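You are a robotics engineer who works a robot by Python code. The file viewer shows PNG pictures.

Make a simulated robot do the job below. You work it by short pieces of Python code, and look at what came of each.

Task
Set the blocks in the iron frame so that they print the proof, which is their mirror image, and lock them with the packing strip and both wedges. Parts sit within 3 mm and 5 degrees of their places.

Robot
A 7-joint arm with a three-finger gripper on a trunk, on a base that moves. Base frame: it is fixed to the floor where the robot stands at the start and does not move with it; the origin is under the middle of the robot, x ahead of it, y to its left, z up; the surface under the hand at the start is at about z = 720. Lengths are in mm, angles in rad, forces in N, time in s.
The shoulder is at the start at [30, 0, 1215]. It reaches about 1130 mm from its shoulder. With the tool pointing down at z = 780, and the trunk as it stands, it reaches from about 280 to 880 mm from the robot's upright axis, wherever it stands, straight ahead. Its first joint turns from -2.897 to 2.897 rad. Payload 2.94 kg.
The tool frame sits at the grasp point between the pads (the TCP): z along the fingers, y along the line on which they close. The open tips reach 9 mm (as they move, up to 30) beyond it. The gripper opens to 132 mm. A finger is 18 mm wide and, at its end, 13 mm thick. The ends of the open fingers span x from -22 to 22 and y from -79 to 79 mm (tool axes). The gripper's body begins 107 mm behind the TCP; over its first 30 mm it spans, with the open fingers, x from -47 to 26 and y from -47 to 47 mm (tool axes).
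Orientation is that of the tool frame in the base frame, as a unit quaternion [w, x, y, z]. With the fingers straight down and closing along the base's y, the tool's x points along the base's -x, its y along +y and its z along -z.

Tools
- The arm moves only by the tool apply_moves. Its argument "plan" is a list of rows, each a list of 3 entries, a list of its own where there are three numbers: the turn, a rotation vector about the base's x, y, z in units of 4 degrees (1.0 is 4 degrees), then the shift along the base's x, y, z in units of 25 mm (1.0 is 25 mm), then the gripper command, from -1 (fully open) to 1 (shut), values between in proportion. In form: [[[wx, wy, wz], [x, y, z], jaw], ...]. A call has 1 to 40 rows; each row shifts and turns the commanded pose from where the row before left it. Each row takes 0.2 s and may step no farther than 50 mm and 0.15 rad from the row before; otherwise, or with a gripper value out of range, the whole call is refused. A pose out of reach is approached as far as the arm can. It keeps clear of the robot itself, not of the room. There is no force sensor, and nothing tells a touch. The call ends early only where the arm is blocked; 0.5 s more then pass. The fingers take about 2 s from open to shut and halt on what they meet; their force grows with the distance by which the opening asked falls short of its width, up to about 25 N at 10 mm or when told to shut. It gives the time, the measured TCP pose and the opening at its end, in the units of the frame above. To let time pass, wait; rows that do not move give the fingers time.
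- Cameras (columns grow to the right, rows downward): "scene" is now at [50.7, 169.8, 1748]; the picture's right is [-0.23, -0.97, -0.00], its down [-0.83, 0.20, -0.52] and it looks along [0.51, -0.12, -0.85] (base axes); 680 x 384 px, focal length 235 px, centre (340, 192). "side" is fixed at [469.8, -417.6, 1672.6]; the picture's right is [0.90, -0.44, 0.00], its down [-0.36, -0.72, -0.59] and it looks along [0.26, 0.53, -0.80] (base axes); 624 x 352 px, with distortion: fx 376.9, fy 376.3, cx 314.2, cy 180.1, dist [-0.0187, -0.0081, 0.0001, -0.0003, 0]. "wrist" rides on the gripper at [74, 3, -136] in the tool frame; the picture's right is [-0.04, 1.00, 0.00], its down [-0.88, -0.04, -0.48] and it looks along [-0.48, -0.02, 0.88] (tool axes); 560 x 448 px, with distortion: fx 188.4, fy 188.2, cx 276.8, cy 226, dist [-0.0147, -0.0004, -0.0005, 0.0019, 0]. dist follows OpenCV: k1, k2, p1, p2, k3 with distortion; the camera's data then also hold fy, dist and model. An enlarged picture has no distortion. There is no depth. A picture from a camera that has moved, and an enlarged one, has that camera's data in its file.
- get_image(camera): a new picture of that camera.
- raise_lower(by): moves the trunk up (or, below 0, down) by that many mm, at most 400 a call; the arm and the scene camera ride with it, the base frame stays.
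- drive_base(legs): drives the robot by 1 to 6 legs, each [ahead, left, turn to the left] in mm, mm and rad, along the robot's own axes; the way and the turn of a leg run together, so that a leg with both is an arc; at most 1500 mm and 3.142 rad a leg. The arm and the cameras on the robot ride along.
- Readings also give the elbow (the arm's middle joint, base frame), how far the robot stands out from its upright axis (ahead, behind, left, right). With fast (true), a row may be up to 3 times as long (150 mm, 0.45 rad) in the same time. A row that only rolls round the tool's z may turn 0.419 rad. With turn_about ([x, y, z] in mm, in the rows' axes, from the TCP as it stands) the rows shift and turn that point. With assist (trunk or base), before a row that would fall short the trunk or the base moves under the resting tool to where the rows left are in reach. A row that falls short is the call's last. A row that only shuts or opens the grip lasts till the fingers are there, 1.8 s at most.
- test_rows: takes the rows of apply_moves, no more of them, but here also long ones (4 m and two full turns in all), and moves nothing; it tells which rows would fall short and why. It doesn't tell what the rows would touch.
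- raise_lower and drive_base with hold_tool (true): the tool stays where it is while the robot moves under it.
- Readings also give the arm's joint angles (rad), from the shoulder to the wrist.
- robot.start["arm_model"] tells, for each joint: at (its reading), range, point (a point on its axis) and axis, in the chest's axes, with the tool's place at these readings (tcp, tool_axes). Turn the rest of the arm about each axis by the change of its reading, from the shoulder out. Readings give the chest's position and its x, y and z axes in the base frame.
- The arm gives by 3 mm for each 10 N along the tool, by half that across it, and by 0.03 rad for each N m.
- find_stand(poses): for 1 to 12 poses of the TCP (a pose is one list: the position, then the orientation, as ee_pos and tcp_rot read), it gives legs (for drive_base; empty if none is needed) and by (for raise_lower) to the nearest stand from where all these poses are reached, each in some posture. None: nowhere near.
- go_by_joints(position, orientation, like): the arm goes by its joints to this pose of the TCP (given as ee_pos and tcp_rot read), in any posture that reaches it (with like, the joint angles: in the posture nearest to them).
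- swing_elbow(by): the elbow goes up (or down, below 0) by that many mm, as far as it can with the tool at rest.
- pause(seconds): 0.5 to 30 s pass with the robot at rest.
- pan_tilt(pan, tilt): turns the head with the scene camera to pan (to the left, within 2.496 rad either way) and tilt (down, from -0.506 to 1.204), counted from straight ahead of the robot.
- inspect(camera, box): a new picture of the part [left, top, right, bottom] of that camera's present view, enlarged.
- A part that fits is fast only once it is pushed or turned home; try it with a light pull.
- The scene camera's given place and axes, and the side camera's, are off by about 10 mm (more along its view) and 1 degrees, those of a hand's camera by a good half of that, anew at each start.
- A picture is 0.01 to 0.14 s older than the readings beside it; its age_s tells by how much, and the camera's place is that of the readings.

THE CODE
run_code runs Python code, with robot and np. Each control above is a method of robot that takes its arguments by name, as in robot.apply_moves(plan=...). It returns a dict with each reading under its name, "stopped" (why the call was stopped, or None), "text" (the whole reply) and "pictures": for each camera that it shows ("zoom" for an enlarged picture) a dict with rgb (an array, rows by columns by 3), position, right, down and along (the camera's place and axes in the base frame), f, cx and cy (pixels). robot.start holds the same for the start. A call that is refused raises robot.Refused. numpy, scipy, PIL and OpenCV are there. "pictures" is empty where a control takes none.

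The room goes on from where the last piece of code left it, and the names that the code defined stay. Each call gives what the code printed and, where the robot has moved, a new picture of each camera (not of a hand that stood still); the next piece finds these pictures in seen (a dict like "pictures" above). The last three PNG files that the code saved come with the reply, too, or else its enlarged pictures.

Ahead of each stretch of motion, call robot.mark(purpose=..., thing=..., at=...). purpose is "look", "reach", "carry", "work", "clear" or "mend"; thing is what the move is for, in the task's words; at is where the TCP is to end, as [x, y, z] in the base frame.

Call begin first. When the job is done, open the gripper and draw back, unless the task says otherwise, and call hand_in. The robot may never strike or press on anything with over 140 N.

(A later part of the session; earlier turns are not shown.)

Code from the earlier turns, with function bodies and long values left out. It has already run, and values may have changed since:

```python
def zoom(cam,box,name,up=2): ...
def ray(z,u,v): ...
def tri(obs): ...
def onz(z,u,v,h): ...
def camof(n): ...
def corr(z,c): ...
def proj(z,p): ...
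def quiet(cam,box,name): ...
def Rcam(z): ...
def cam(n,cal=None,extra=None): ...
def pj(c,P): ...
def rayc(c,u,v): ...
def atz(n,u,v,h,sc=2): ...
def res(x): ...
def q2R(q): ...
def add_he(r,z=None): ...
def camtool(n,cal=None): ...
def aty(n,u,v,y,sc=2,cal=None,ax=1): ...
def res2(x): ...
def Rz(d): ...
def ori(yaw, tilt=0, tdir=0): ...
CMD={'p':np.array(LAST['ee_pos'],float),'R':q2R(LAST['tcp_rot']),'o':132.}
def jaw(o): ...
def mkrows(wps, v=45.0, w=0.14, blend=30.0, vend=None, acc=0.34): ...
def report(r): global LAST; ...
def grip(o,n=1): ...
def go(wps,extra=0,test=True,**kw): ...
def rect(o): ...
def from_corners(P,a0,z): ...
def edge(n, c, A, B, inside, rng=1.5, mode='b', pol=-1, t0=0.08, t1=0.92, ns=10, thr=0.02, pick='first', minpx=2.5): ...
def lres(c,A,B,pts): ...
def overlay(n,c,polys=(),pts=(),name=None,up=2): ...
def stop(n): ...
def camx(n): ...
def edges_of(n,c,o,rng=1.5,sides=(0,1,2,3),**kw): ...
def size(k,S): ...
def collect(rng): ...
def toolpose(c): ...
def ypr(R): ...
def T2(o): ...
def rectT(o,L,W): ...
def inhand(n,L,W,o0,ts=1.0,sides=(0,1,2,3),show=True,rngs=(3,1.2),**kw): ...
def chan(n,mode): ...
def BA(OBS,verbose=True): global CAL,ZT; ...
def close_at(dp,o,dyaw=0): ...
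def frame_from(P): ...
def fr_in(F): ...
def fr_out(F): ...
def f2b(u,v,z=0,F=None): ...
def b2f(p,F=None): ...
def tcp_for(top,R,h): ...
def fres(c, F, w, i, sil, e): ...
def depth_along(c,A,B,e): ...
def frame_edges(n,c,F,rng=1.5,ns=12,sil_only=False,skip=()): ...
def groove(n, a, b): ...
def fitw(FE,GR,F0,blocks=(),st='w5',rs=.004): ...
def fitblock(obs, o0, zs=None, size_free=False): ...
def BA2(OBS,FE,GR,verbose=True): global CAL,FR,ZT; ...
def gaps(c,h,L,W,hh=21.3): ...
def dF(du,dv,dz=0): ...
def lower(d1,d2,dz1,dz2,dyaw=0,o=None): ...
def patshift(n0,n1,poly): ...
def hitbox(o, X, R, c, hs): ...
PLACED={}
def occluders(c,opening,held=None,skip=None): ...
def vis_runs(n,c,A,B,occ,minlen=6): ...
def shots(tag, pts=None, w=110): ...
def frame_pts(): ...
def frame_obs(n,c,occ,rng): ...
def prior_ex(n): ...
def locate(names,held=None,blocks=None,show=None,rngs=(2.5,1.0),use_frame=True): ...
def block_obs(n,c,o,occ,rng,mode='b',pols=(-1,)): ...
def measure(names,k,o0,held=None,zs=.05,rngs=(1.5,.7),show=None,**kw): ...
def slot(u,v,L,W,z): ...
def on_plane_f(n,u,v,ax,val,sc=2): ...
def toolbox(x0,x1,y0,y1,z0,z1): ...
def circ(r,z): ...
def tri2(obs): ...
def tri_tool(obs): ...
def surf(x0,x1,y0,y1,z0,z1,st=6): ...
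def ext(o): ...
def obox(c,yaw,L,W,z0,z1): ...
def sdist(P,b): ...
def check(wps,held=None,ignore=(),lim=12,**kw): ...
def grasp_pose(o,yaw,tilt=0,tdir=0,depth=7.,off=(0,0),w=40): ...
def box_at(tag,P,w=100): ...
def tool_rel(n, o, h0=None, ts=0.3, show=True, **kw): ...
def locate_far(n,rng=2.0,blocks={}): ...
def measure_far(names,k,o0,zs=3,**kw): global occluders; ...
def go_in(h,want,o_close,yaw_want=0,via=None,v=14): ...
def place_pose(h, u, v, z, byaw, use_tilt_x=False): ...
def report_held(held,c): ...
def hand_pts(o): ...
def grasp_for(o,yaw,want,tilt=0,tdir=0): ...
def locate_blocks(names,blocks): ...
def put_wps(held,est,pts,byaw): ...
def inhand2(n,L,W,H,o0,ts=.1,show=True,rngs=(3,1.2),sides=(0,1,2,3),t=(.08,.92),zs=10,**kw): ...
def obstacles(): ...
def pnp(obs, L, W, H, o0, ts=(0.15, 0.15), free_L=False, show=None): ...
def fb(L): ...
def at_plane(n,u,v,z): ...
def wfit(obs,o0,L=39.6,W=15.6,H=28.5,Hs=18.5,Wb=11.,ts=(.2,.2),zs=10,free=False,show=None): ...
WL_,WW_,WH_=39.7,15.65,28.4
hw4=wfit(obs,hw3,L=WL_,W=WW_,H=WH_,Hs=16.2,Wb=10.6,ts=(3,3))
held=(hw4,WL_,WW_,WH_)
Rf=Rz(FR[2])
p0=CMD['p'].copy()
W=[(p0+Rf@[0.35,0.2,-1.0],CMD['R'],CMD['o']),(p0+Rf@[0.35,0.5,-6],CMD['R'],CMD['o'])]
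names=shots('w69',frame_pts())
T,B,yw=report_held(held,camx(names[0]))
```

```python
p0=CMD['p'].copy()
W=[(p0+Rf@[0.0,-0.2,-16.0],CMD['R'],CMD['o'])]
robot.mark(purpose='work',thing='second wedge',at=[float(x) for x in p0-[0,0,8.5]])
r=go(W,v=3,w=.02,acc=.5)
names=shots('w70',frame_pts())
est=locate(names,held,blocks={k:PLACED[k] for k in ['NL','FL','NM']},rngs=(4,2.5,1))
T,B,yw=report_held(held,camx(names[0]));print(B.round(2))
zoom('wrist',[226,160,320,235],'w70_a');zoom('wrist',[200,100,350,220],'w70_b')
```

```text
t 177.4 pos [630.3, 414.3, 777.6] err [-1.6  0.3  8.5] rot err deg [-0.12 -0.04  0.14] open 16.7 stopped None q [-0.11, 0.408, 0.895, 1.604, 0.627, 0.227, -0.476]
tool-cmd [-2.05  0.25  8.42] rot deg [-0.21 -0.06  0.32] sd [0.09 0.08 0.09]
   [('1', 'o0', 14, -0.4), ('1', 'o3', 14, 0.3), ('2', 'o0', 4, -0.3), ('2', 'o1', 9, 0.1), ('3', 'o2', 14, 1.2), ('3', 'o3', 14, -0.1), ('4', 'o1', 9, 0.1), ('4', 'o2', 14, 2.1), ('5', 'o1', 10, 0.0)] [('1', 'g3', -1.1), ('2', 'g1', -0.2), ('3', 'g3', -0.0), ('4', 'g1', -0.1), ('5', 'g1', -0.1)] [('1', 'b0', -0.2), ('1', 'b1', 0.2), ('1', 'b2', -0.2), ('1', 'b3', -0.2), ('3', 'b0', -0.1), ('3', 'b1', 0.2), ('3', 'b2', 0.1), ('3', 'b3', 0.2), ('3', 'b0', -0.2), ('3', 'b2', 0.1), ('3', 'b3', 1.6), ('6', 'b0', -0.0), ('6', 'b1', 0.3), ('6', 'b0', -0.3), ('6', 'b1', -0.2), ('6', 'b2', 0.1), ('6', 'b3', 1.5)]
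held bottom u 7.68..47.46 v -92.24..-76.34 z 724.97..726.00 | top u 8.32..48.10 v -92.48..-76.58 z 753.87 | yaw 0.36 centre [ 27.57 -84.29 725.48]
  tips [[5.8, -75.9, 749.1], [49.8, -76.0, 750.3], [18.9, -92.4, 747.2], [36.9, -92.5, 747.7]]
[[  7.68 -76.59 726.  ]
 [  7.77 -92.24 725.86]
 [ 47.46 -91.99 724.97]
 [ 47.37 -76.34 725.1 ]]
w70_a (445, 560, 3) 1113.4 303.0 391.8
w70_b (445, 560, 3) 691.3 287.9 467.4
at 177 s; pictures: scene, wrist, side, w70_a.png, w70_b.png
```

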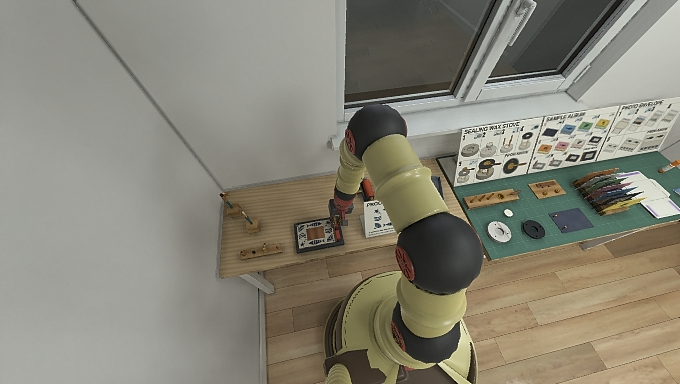

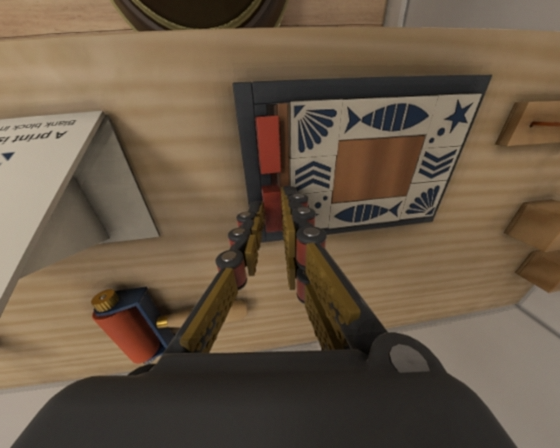

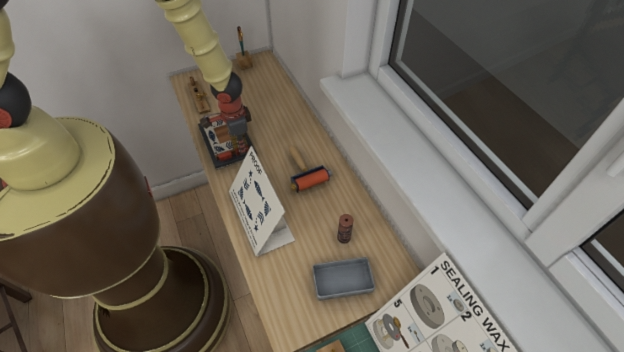

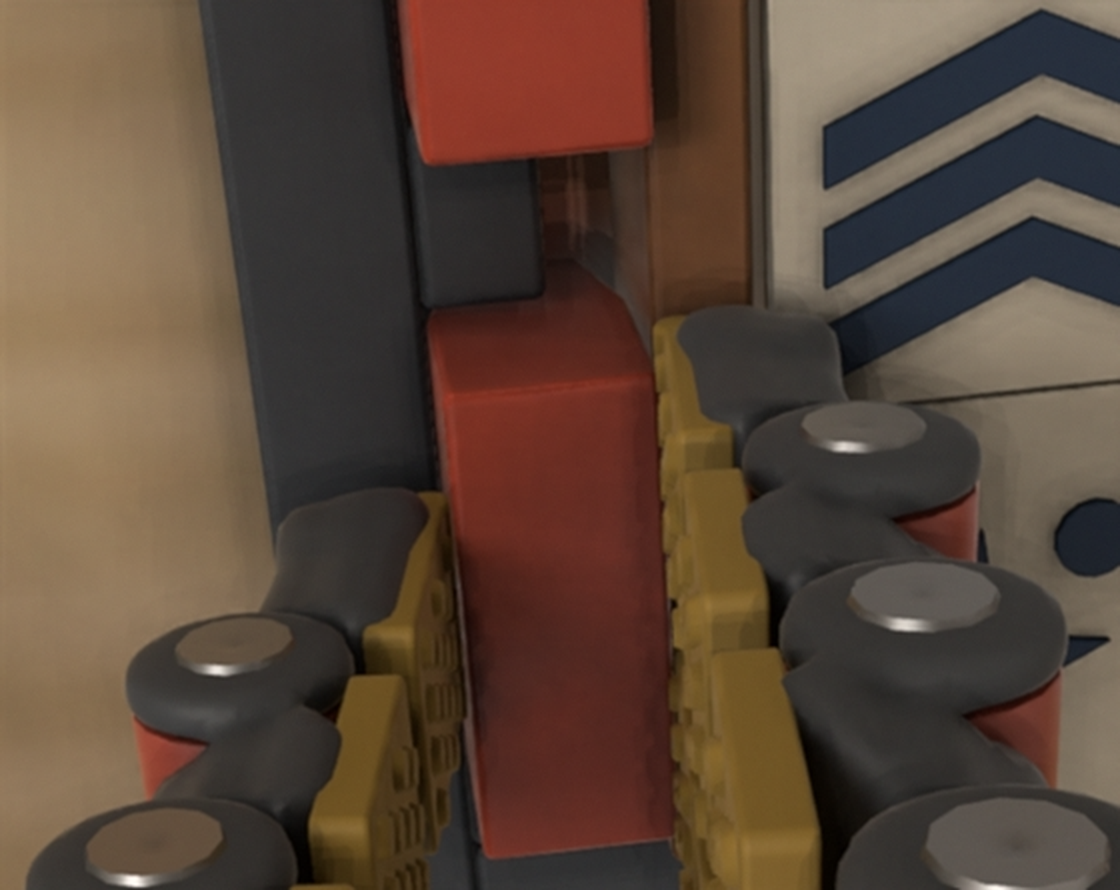

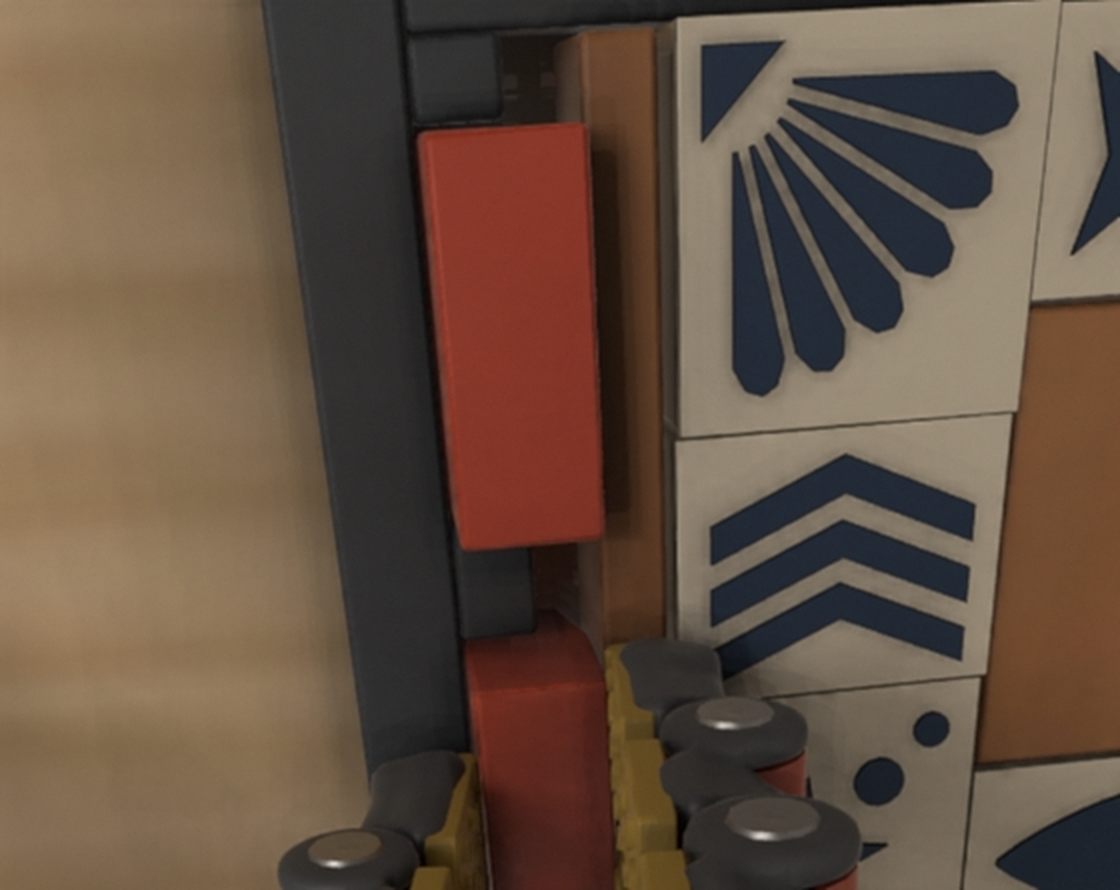

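```python
p_home=CMD['p']+[0,0,8.2]
robot.mark(purpose='work',thing='second wedge',at=[float(x) for x in p_home+[0,0,2.4]])
r=go([(p_home+[0,0,2.4],CMD['R'],CMD['o'])],v=4,acc=.6)
names=shots('w71',frame_pts())
est=locate(names,held,blocks={k:PLACED[k] for k in ['NL','FL','NM']},rngs=(4,2.5,1))
T,B,yw=report_held(held,camx(names[0]))
zoom('wrist',[226,160,320,235],'w71_a')
```

```text
t 178.8 pos [629.4, 414.2, 779.2] err [-2.5  0.2 -0.5] rot err deg [-0.23  0.19  0.16] open 16.7 stopped None q [-0.11, 0.394, 0.895, 1.616, 0.628, 0.229, -0.475]
tool-cmd [-2.2   0.46  0.9 ] rot deg [-0.17  0.08  0.2 ] sd [0.1  0.07 0.08]
   [('1', 'o0', 14, -0.5), ('1', 'o3', 14, 0.3), ('2', 'o0', 4, -0.4), ('2', 'o1', 7, 0.0), ('3', 'o2', 14, 1.1), ('3', 'o3', 14, -0.1), ('4', 'o1', 9, 0.0), ('4', 'o2', 14, 2.2), ('5', 'o1', 10, 0.1)] [('1', 'g3', -1.0), ('2', 'g1', -0.2), ('3', 'g3', 0.1), ('4', 'g1', -0.0)] [('1', 'b0', -0.2), ('1', 'b1', 0.2), ('1', 'b2', -0.2), ('1', 'b3', -0.2), ('3', 'b0', -0.1), ('3', 'b1', 0.2), ('3', 'b2', 0.2), ('3', 'b3', 0.2), ('3', 'b0', -0.2), ('3', 'b2', 0.1), ('3', 'b3', 1.6), ('4', 'b1', -0.2), ('6', 'b0', -0.1), ('6', 'b1', 0.4), ('6', 'b0', -0.3), ('6', 'b1', -0.2), ('6', 'b2', 0.1), ('6', 'b3', 1.5)]
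held bottom u 7.42..47.17 v -91.95..-76.14 z 727.99..729.13 | top u 8.13..47.88 v -92.21..-76.40 z 756.95 | yaw 0.24 centre [ 27.3  -84.04 728.56]
  tips [[5.6, -75.6, 752.2], [49.6, -75.8, 753.3], [18.6, -92.2, 750.2], [36.6, -92.3, 750.7]]
w71_a (445, 560, 3) 1113.4 303.0 391.8
at 179 s; pictures: scene, wrist, side, w71_a.png
```

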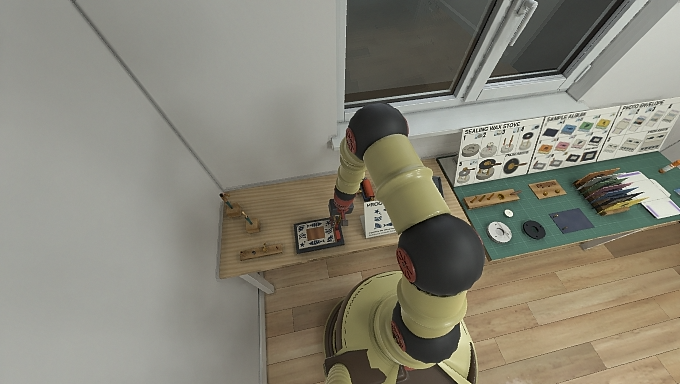

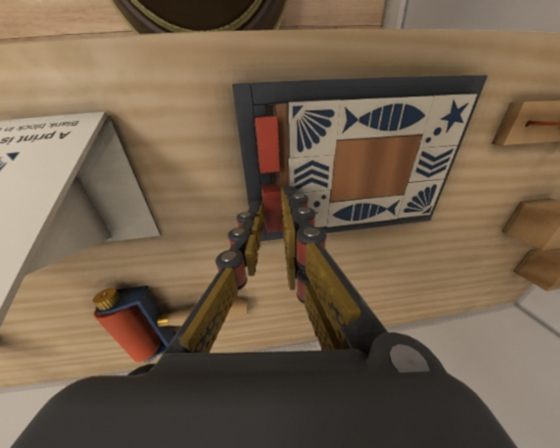

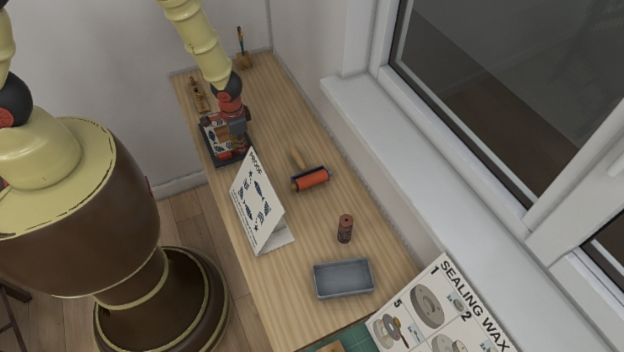

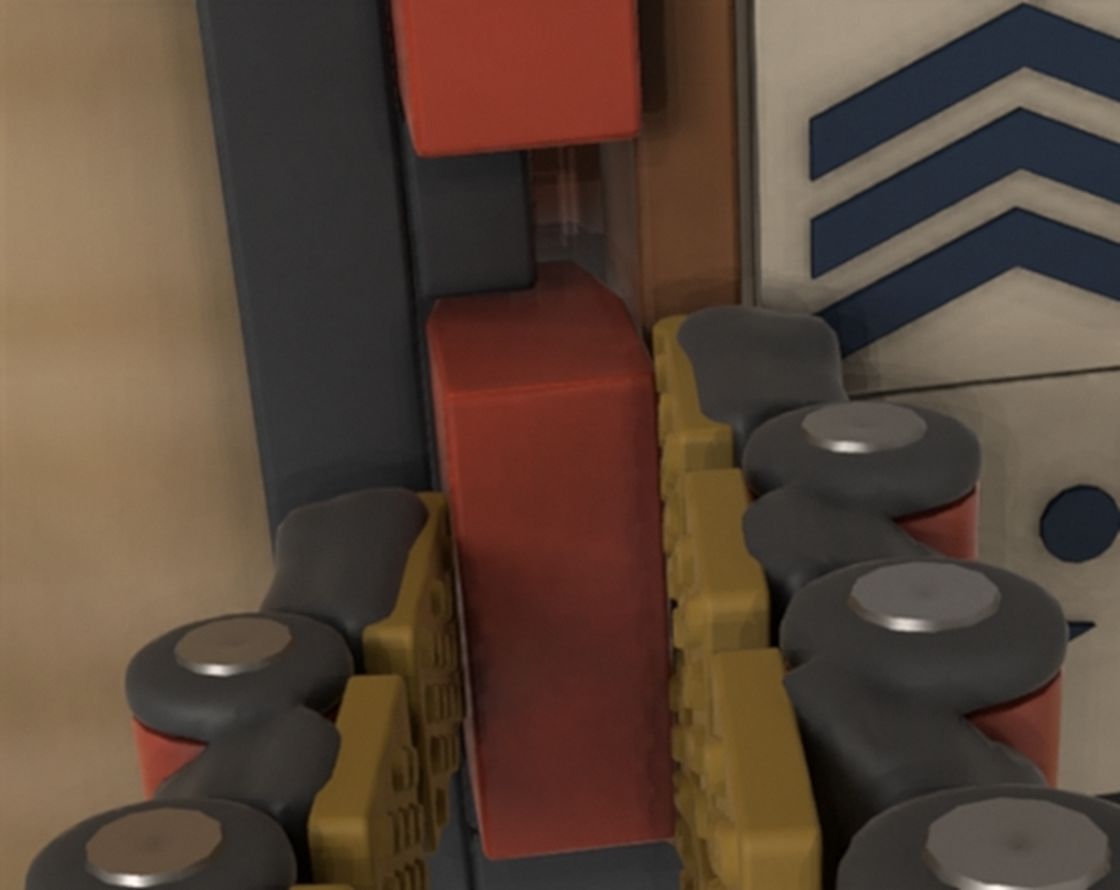

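```python
def red_edges(n,c,x,rng=2.0):
    pass
obs70=[('w70_a',443,394,(1,-1,0)),('w70_a',655,374,(1,1,0)),('w70_a',487,860,(-1,-1,0)),('w70_a',676,837,(-1,1,0)),('w70_a',428,322,(1,-1,1)),('w70_a',624,301,(1,1,1)),('w70_a',575,259,(1,1,2))]
h70=wfit(obs70,hw4,L=WL_,W=WW_,H=WH_,Hs=16.3,Wb=10.6,ts=(3,3))
T,B,yw=report_held((h70,WL_,WW_,WH_),camx('w70_a'));print(T.round(2),B.round(2))
zoom('wrist',[253,170,289,199],'w71_b');zoom('wrist',[253,207,289,236],'w71_c');zoom('wrist',[240,110,320,174],'w71_d')
```

```text
pose [-0.41  0.38 23.83 -0.08  7.65  1.78] dims [39.7  15.65 28.4  16.48 10.7 ] res [-0.9  0.6  1.1 -0.3 -0.5 -0.7  0.7 -0.2 -0.8 -0.7  0.4  0.7  0.1  0.6]
held bottom u 8.15..47.91 v -92.36..-76.56 z 725.53..725.68 | top u 8.21..47.97 v -92.46..-76.66 z 754.01 | yaw 0.22 centre [ 28.03 -84.46 725.61]
  tips [[5.8, -75.9, 749.1], [49.8, -76.0, 750.3], [18.9, -92.4, 747.2], [36.9, -92.5, 747.7]]
[[  8.21 -76.81 754.08]
 [  8.27 -92.46 754.03]
 [ 47.97 -92.3  753.93]
 [ 47.91 -76.66 753.99]] [[  8.15 -76.71 725.68]
 [  8.21 -92.36 725.63]
 [ 47.91 -92.21 725.53]
 [ 47.85 -76.56 725.59]]
w71_b (445, 560, 3) 2751.6 365.2 829.7
w71_c (445, 560, 3) 2751.6 364.5 288.2
w71_d (445, 560, 3) 1296.2 259.2 803.9
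at 179 s; pictures: w71_b.png, w71_c.png, w71_d.png
```

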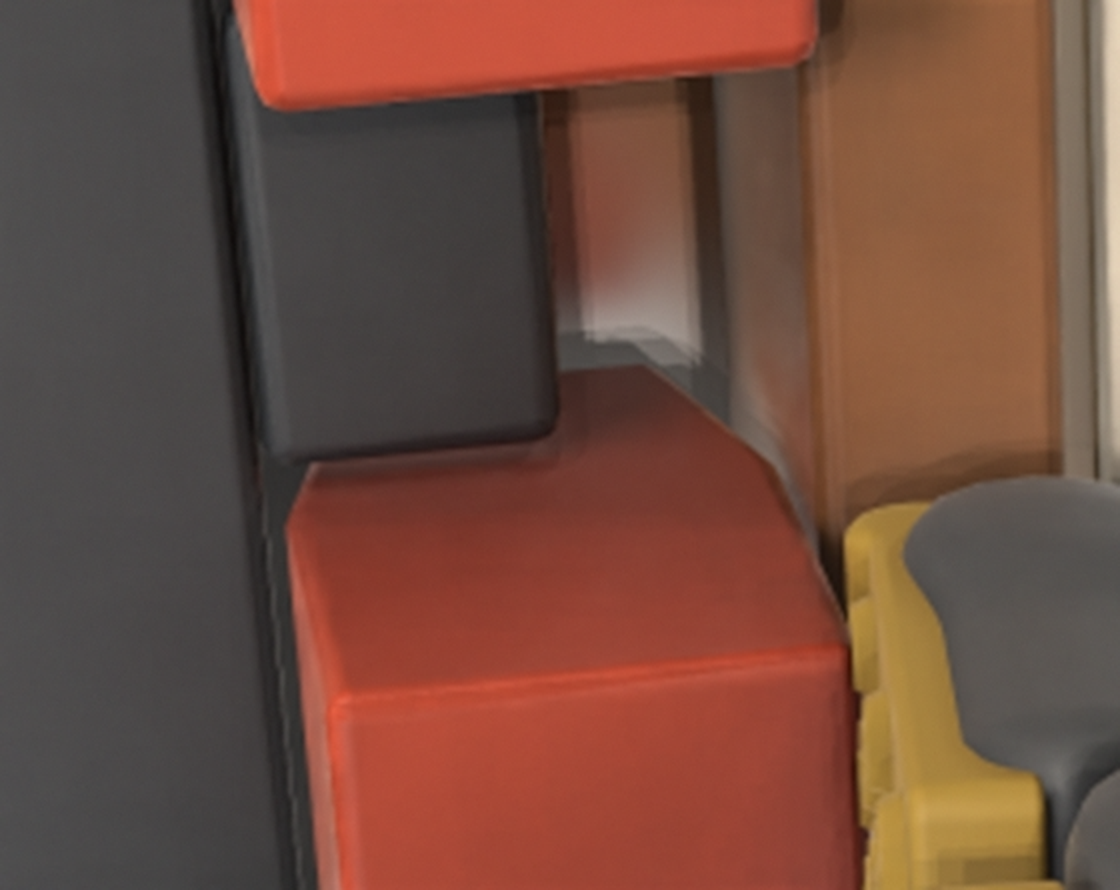

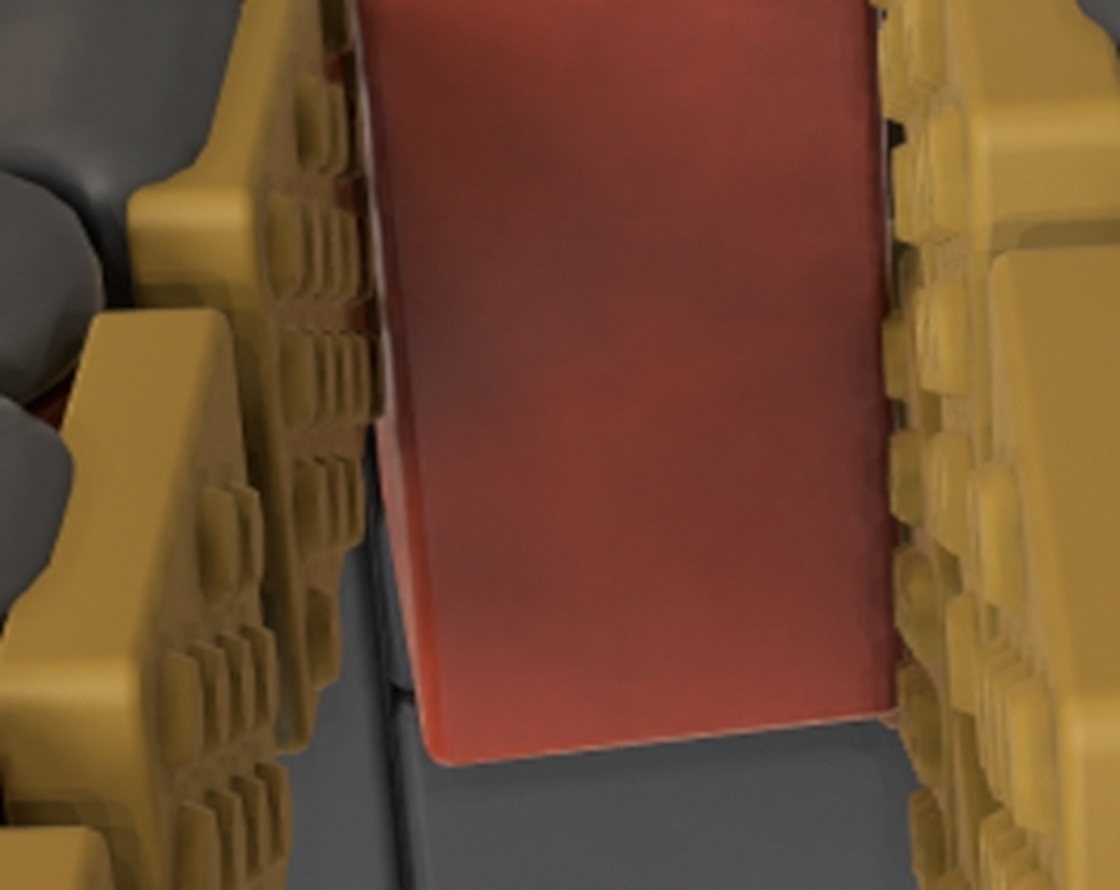

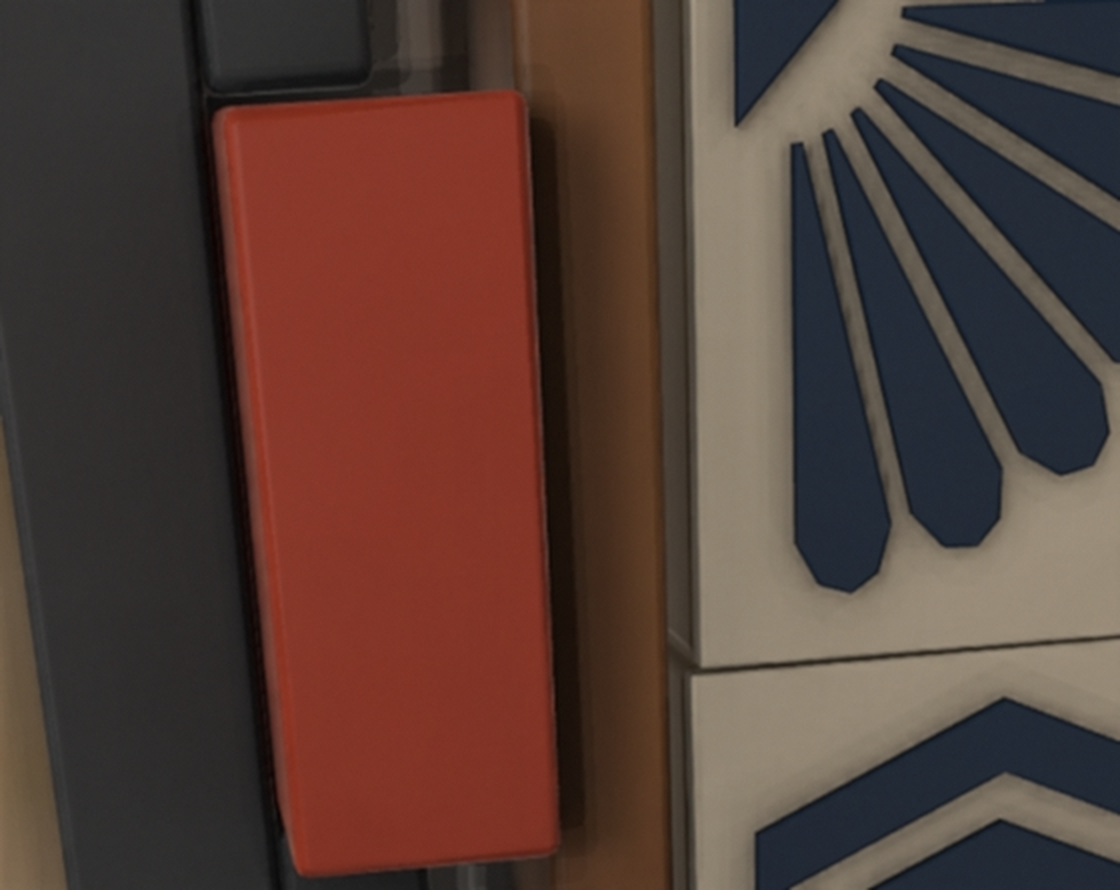

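```python
held=(h70,WL_,WW_,WH_)
robot.mark(purpose='work',thing='second wedge',at=[float(x) for x in p_home])
r=go([(p_home+[0,0,-12.0],CMD['R'],CMD['o'])],v=3.5,acc=.6,extra=2)
names=shots('w72',frame_pts())
est=locate(names,held,blocks={k:PLACED[k] for k in ['NL','FL','NM']},rngs=(4,2.5,1))
T,B,yw=report_held(held,camx(names[0]))
zoom('wrist',[226,160,320,235],'w72_a');zoom('wrist',[253,170,289,199],'w72_b');zoom('wrist',[253,207,289,236],'w72_c')
```

```text
t 180.3 pos [629.7, 413.3, 775.3] err [-2.2 -0.7 10. ] rot err deg [-0.01  0.18  0.27] open 16.4 stopped None q [-0.108, 0.419, 0.892, 1.597, 0.621, 0.234, -0.473]
tool-cmd [-1.71 -0.55 10.16] rot deg [-0.05  0.31  0.31] sd [0.1  0.07 0.08]
   [('1', 'o0', 14, -0.4), ('1', 'o3', 14, 0.3), ('2', 'o0', 4, -0.3), ('2', 'o1', 7, 0.1), ('3', 'o2', 14, 1.1), ('3', 'o3', 14, -0.1), ('4', 'o1', 9, 0.0), ('4', 'o2', 14, 2.2), ('5', 'o1', 10, -0.0), ('6', 'o2', 7, 1.6)] [('1', 'g3', -1.1), ('2', 'g1', -0.2), ('3', 'g3', -0.0), ('4', 'g1', -0.1)] [('1', 'b0', -0.2), ('1', 'b1', 0.2), ('1', 'b2', -0.1), ('1', 'b3', -0.2), ('3', 'b0', -0.1), ('3', 'b1', 0.3), ('3', 'b2', 0.2), ('3', 'b3', 0.3), ('3', 'b0', -0.2), ('3', 'b2', 0.2), ('3', 'b3', 1.5), ('6', 'b0', -0.0), ('6', 'b1', 0.2), ('6', 'b0', -0.3), ('6', 'b1', -0.2), ('6', 'b2', 0.3), ('6', 'b3', 1.6)]
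held bottom u 8.17..47.93 v -93.01..-77.21 z 723.33..723.77 | top u 8.42..48.18 v -93.18..-77.38 z 751.95 | yaw 0.21 centre [ 28.05 -85.11 723.55]
  tips [[6.0, -76.7, 747.2], [50.0, -76.8, 748.1], [19.0, -93.0, 745.2], [37.0, -93.0, 745.6]]
w72_a (445, 560, 3) 1113.4 303.0 391.8
w72_b (445, 560, 3) 2751.6 365.2 829.7
w72_c (445, 560, 3) 2751.6 364.5 288.2
at 180 s; pictures: scene, wrist, side, w72_a.png, w72_b.png, w72_c.png
```

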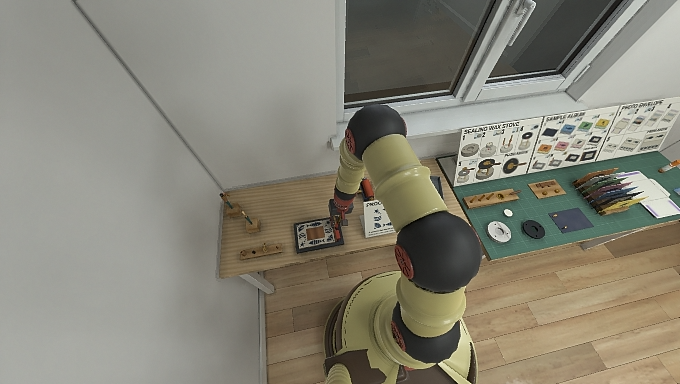

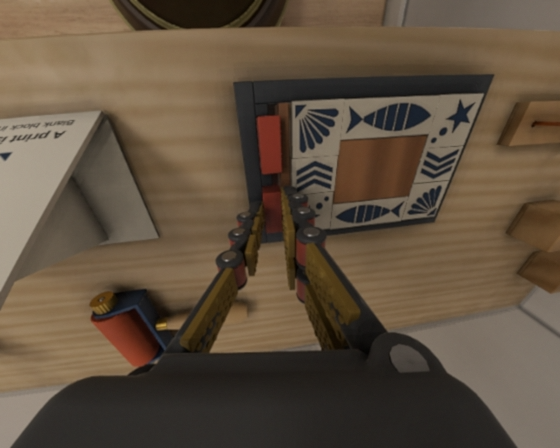

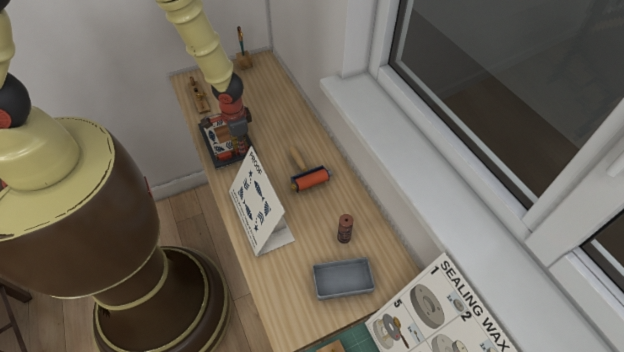

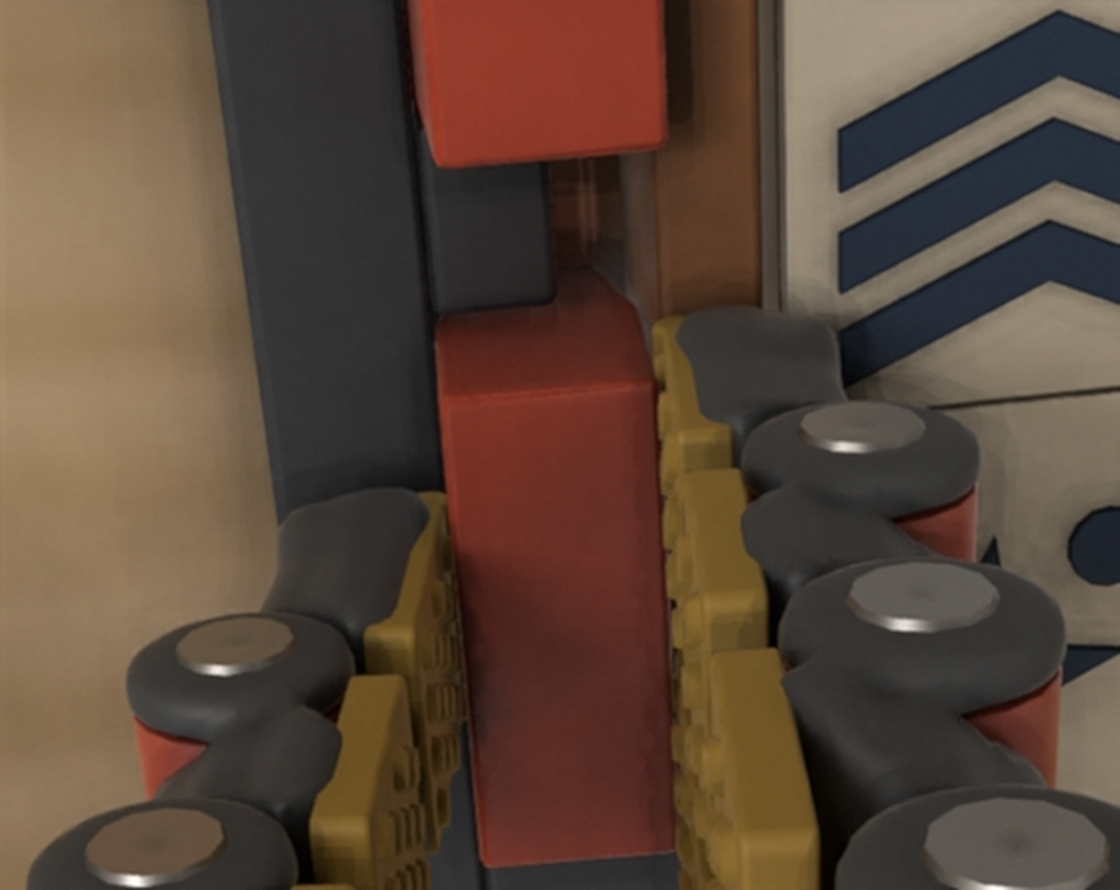

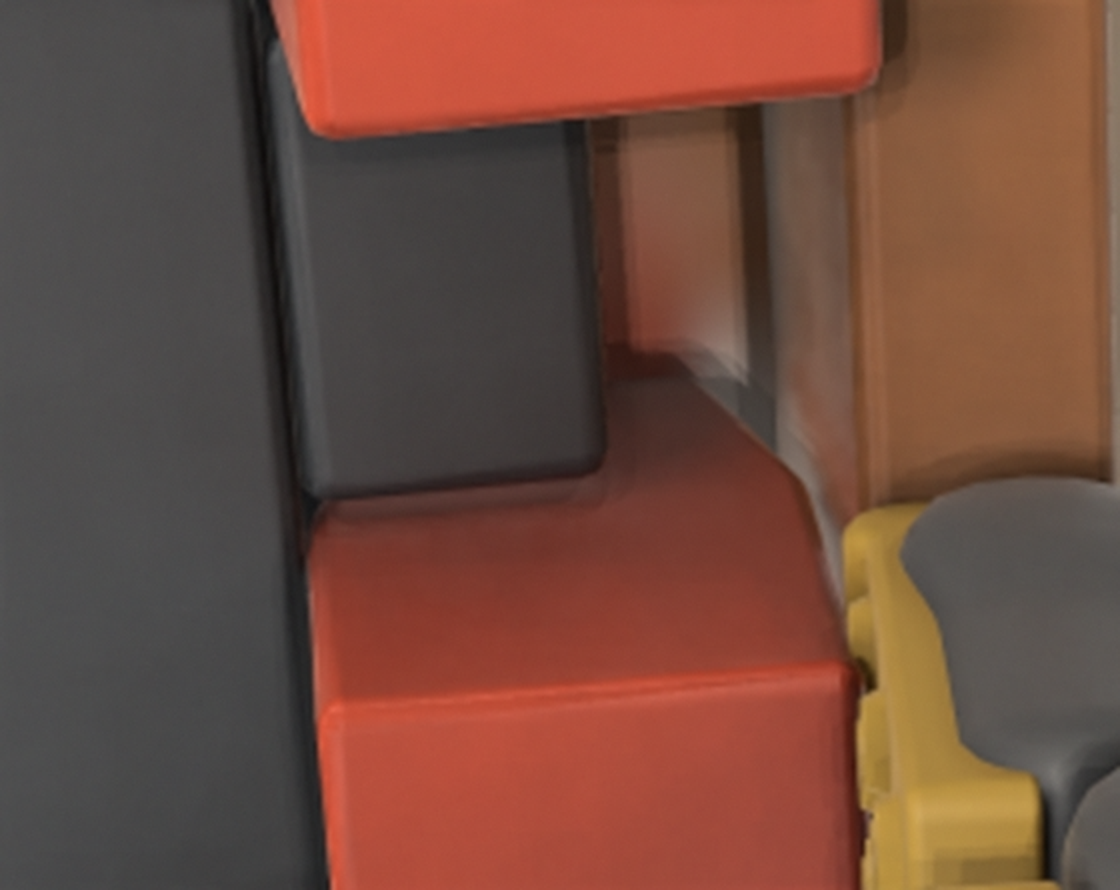

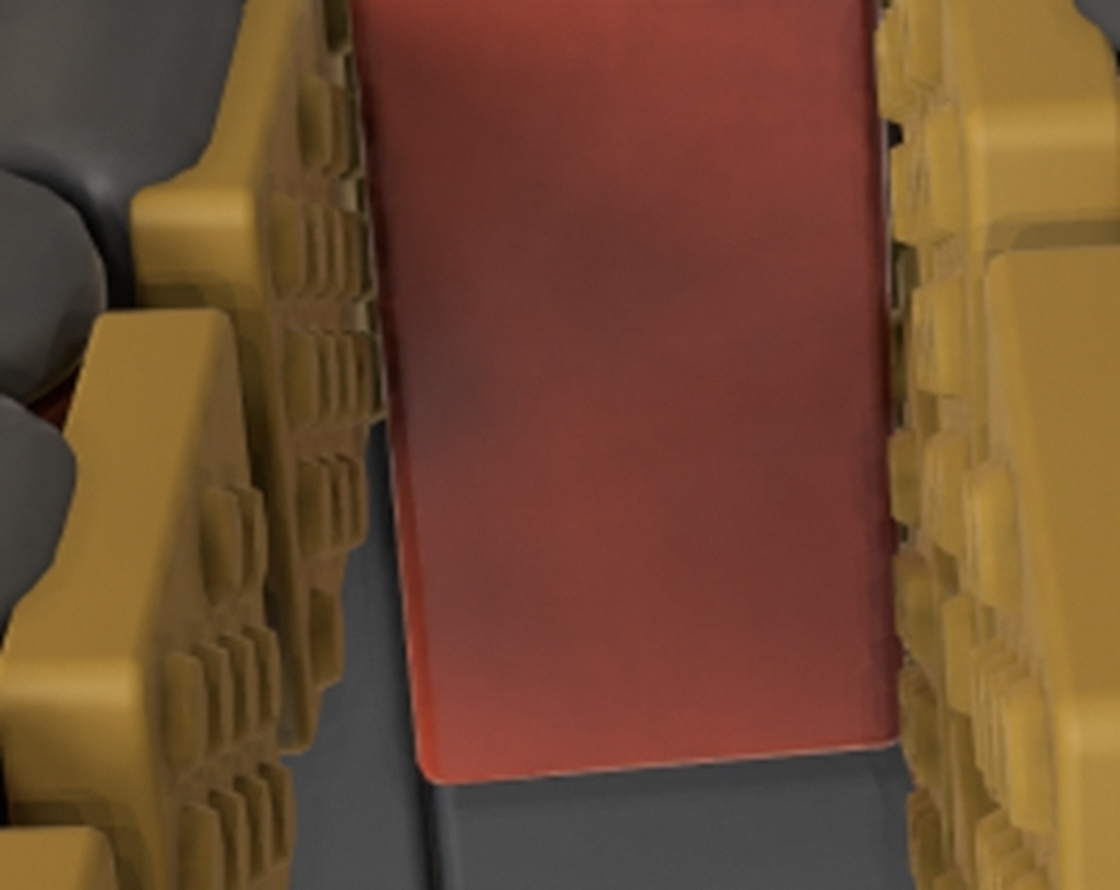

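```python
obs72=[('w72_b',318,706,(1,-1,0)),('w72_b',858,662,(1,1,0)),('w72_c',424,787,(-1,-1,0)),('w72_c',905,742,(-1,1,0)),('w72_b',307,551,(1,-1,1)),('w72_b',803,484,(1,1,1)),('w72_b',690,372,(1,1,2))]
h72=wfit(obs72,h70,L=WL_,W=WW_,H=WH_,Hs=16.3,Wb=10.6,ts=(5,5),show='w72_b')
T,B,yw=report_held((h72,WL_,WW_,WH_),camx('w72_a'));print(T.round(2),B.round(2))
obs71=[('w71_b',330,700,(1,-1,0)),('w71_b',852,644,(1,1,0)),('w71_c',432,770,(-1,-1,0)),('w71_c',903,712,(-1,1,0)),('w71_b',285,530,(1,-1,1)),('w71_b',775,470,(1,1,1)),('w71_b',643,364,(1,1,2))]
h71=wfit(obs71,h70,L=WL_,W=WW_,H=WH_,Hs=16.3,Wb=10.6,ts=(5,5))
T,B,yw=report_held((h71,WL_,WW_,WH_),camx('w70_a'));print(T.round(2),B.round(2))
```

```text
pose [ 0.11  0.38 21.19 -0.02  5.45  1.61] dims [39.7  15.65 28.4  14.82 10.96] res [-0.6  0.7  0.3 -0.4  2.1 -0.   1.2 -0.8 -3.3 -9.   0.4  9.4  0.   0.2]
held bottom u 7.69..47.42 v -92.24..-76.52 z 725.72..726.65 | top u 7.86..47.59 v -93.51..-77.78 z 754.56 | yaw 0.13 centre [ 27.55 -84.38 726.18]
  tips [[6.0, -76.7, 747.2], [50.0, -76.8, 748.1], [19.0, -93.0, 745.2], [37.0, -93.0, 745.6]]
[[  7.86 -77.87 755.02]
 [  7.89 -93.51 754.32]
 [ 47.59 -93.42 754.09]
 [ 47.56 -77.78 754.79]] [[  7.69 -76.61 726.65]
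 [  7.72 -92.24 725.95]
 [ 47.42 -92.15 725.72]
 [ 47.39 -76.52 726.42]]
pose [-0.21  0.42 23.23 -0.    8.44  1.75] dims [39.7  15.64 28.4  15.73 10.66] res [-3.4 -0.3  3.6  0.7  0.7 -0.8  1.1 -1.1 -1.4 -3.6 -0.5  4.4  0.1  0.7]
held bottom u 7.96..47.70 v -92.76..-77.01 z 726.09..726.32 | top u 8.01..47.75 v -92.47..-76.72 z 754.60 | yaw 0.15 centre [ 27.83 -84.89 726.2 ]
  tips [[5.8, -76.0, 749.1], [49.8, -76.1, 750.3], [18.9, -92.3, 747.2], [36.9, -92.3, 747.7]]
[[  8.01 -76.82 754.56]
 [  8.05 -92.47 754.72]
 [ 47.75 -92.37 754.65]
 [ 47.71 -76.72 754.49]] [[  7.96 -77.11 726.16]
 [  8.   -92.76 726.32]
 [ 47.7  -92.66 726.25]
 [ 47.66 -77.01 726.09]]
at 180 s; pictures: w72_b_o.png
```

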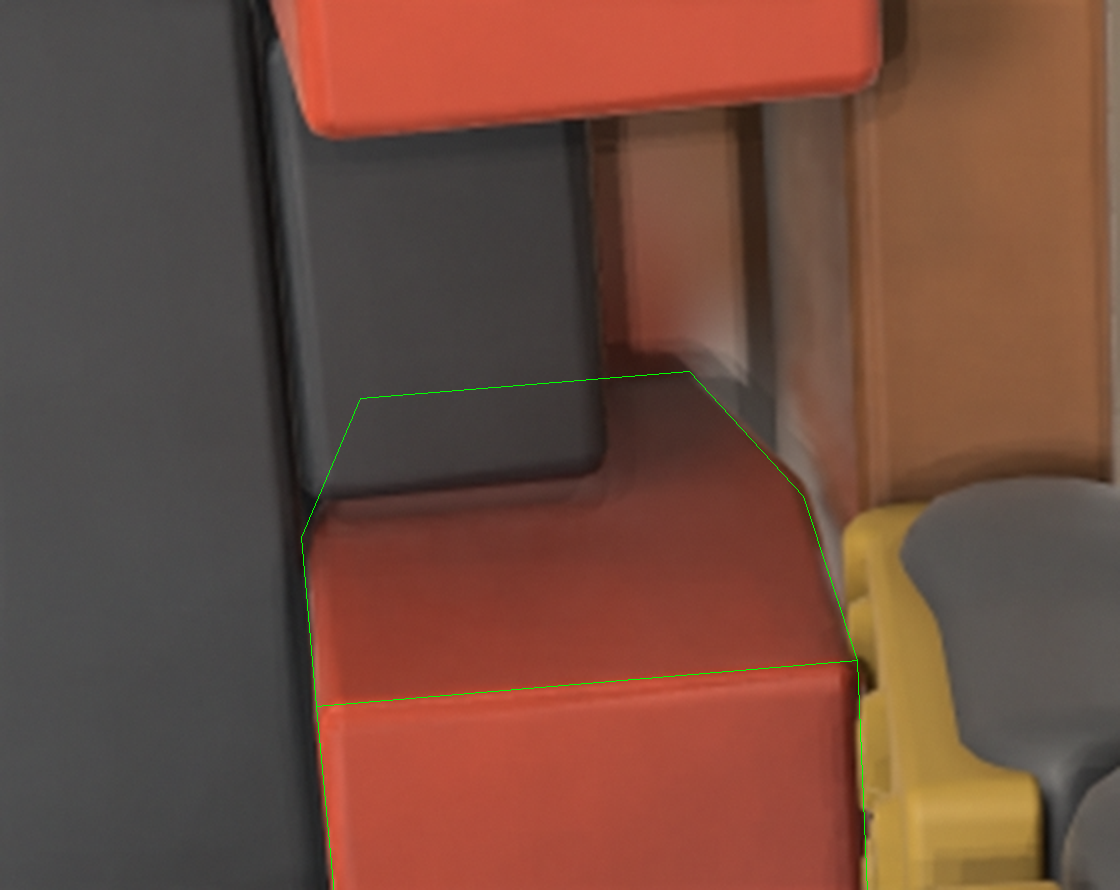

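```python
held=(h72,WL_,WW_,WH_)
p_home=CMD['p']+[0,0,9.6]
robot.mark(purpose='work',thing='second wedge',at=[float(x) for x in p_home+[0,0,2.2]])
r=go([(p_home+[0,0,2.2],CMD['R'],CMD['o'])],v=4,acc=.6)
names=shots('w73',frame_pts())
est=locate(names,held,blocks={k:PLACED[k] for k in ['NL','FL','NM']},rngs=(4,2.5,1))
T,B,yw=report_held(held,camx(names[0]))
zoom('wrist',[226,160,320,235],'w73_a');zoom('wrist',[253,170,289,199],'w73_b');zoom('wrist',[253,207,289,236],'w73_c')
```

```text
t 181.5 pos [631.0, 415.1, 777.5] err [-0.9  1.1  0.4] rot err deg [-0.12  0.07  0.15] open 16.4 stopped None q [-0.11, 0.396, 0.906, 1.607, 0.632, 0.227, -0.48]
tool-cmd [-2.35  0.44  0.17] rot deg [-0.2   0.11  0.22] sd [0.09 0.08 0.08]
   [('1', 'o0', 14, -0.4), ('1', 'o3', 14, 0.3), ('2', 'o0', 4, -0.3), ('2', 'o1', 8, 0.1), ('3', 'o2', 14, 1.2), ('3', 'o3', 14, -0.1), ('4', 'o1', 9, 0.0), ('4', 'o2', 14, 2.3), ('5', 'o1', 10, 0.0)] [('1', 'g3', -1.0), ('2', 'g1', -0.2), ('3', 'g3', -0.1), ('4', 'g1', -0.0)] [('1', 'b0', -0.2), ('1', 'b1', 0.2), ('1', 'b2', -0.1), ('1', 'b3', -0.2), ('3', 'b0', -0.1), ('3', 'b1', 0.3), ('3', 'b2', 0.1), ('3', 'b3', 0.2), ('3', 'b0', -0.2), ('3', 'b2', 0.1), ('3', 'b3', 1.5), ('6', 'b0', -0.1), ('6', 'b1', 0.3), ('6', 'b0', -0.3), ('6', 'b1', -0.2), ('6', 'b2', 0.1), ('6', 'b3', 1.5)]
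held bottom u 7.22..46.92 v -91.37..-75.71 z 727.60..728.35 | top u 7.28..46.99 v -92.57..-76.90 z 756.35 | yaw 0.04 centre [ 27.07 -83.54 727.98]
  tips [[5.5, -75.8, 748.9], [49.4, -76.0, 750.0], [18.5, -92.1, 747.0], [36.5, -92.2, 747.4]]
w73_a (445, 560, 3) 1113.4 303.0 391.8
w73_b (445, 560, 3) 2751.6 365.2 829.7
w73_c (445, 560, 3) 2751.6 364.5 288.2
at 182 s; pictures: scene, wrist, side, w73_a.png, w73_b.png, w73_c.png
```

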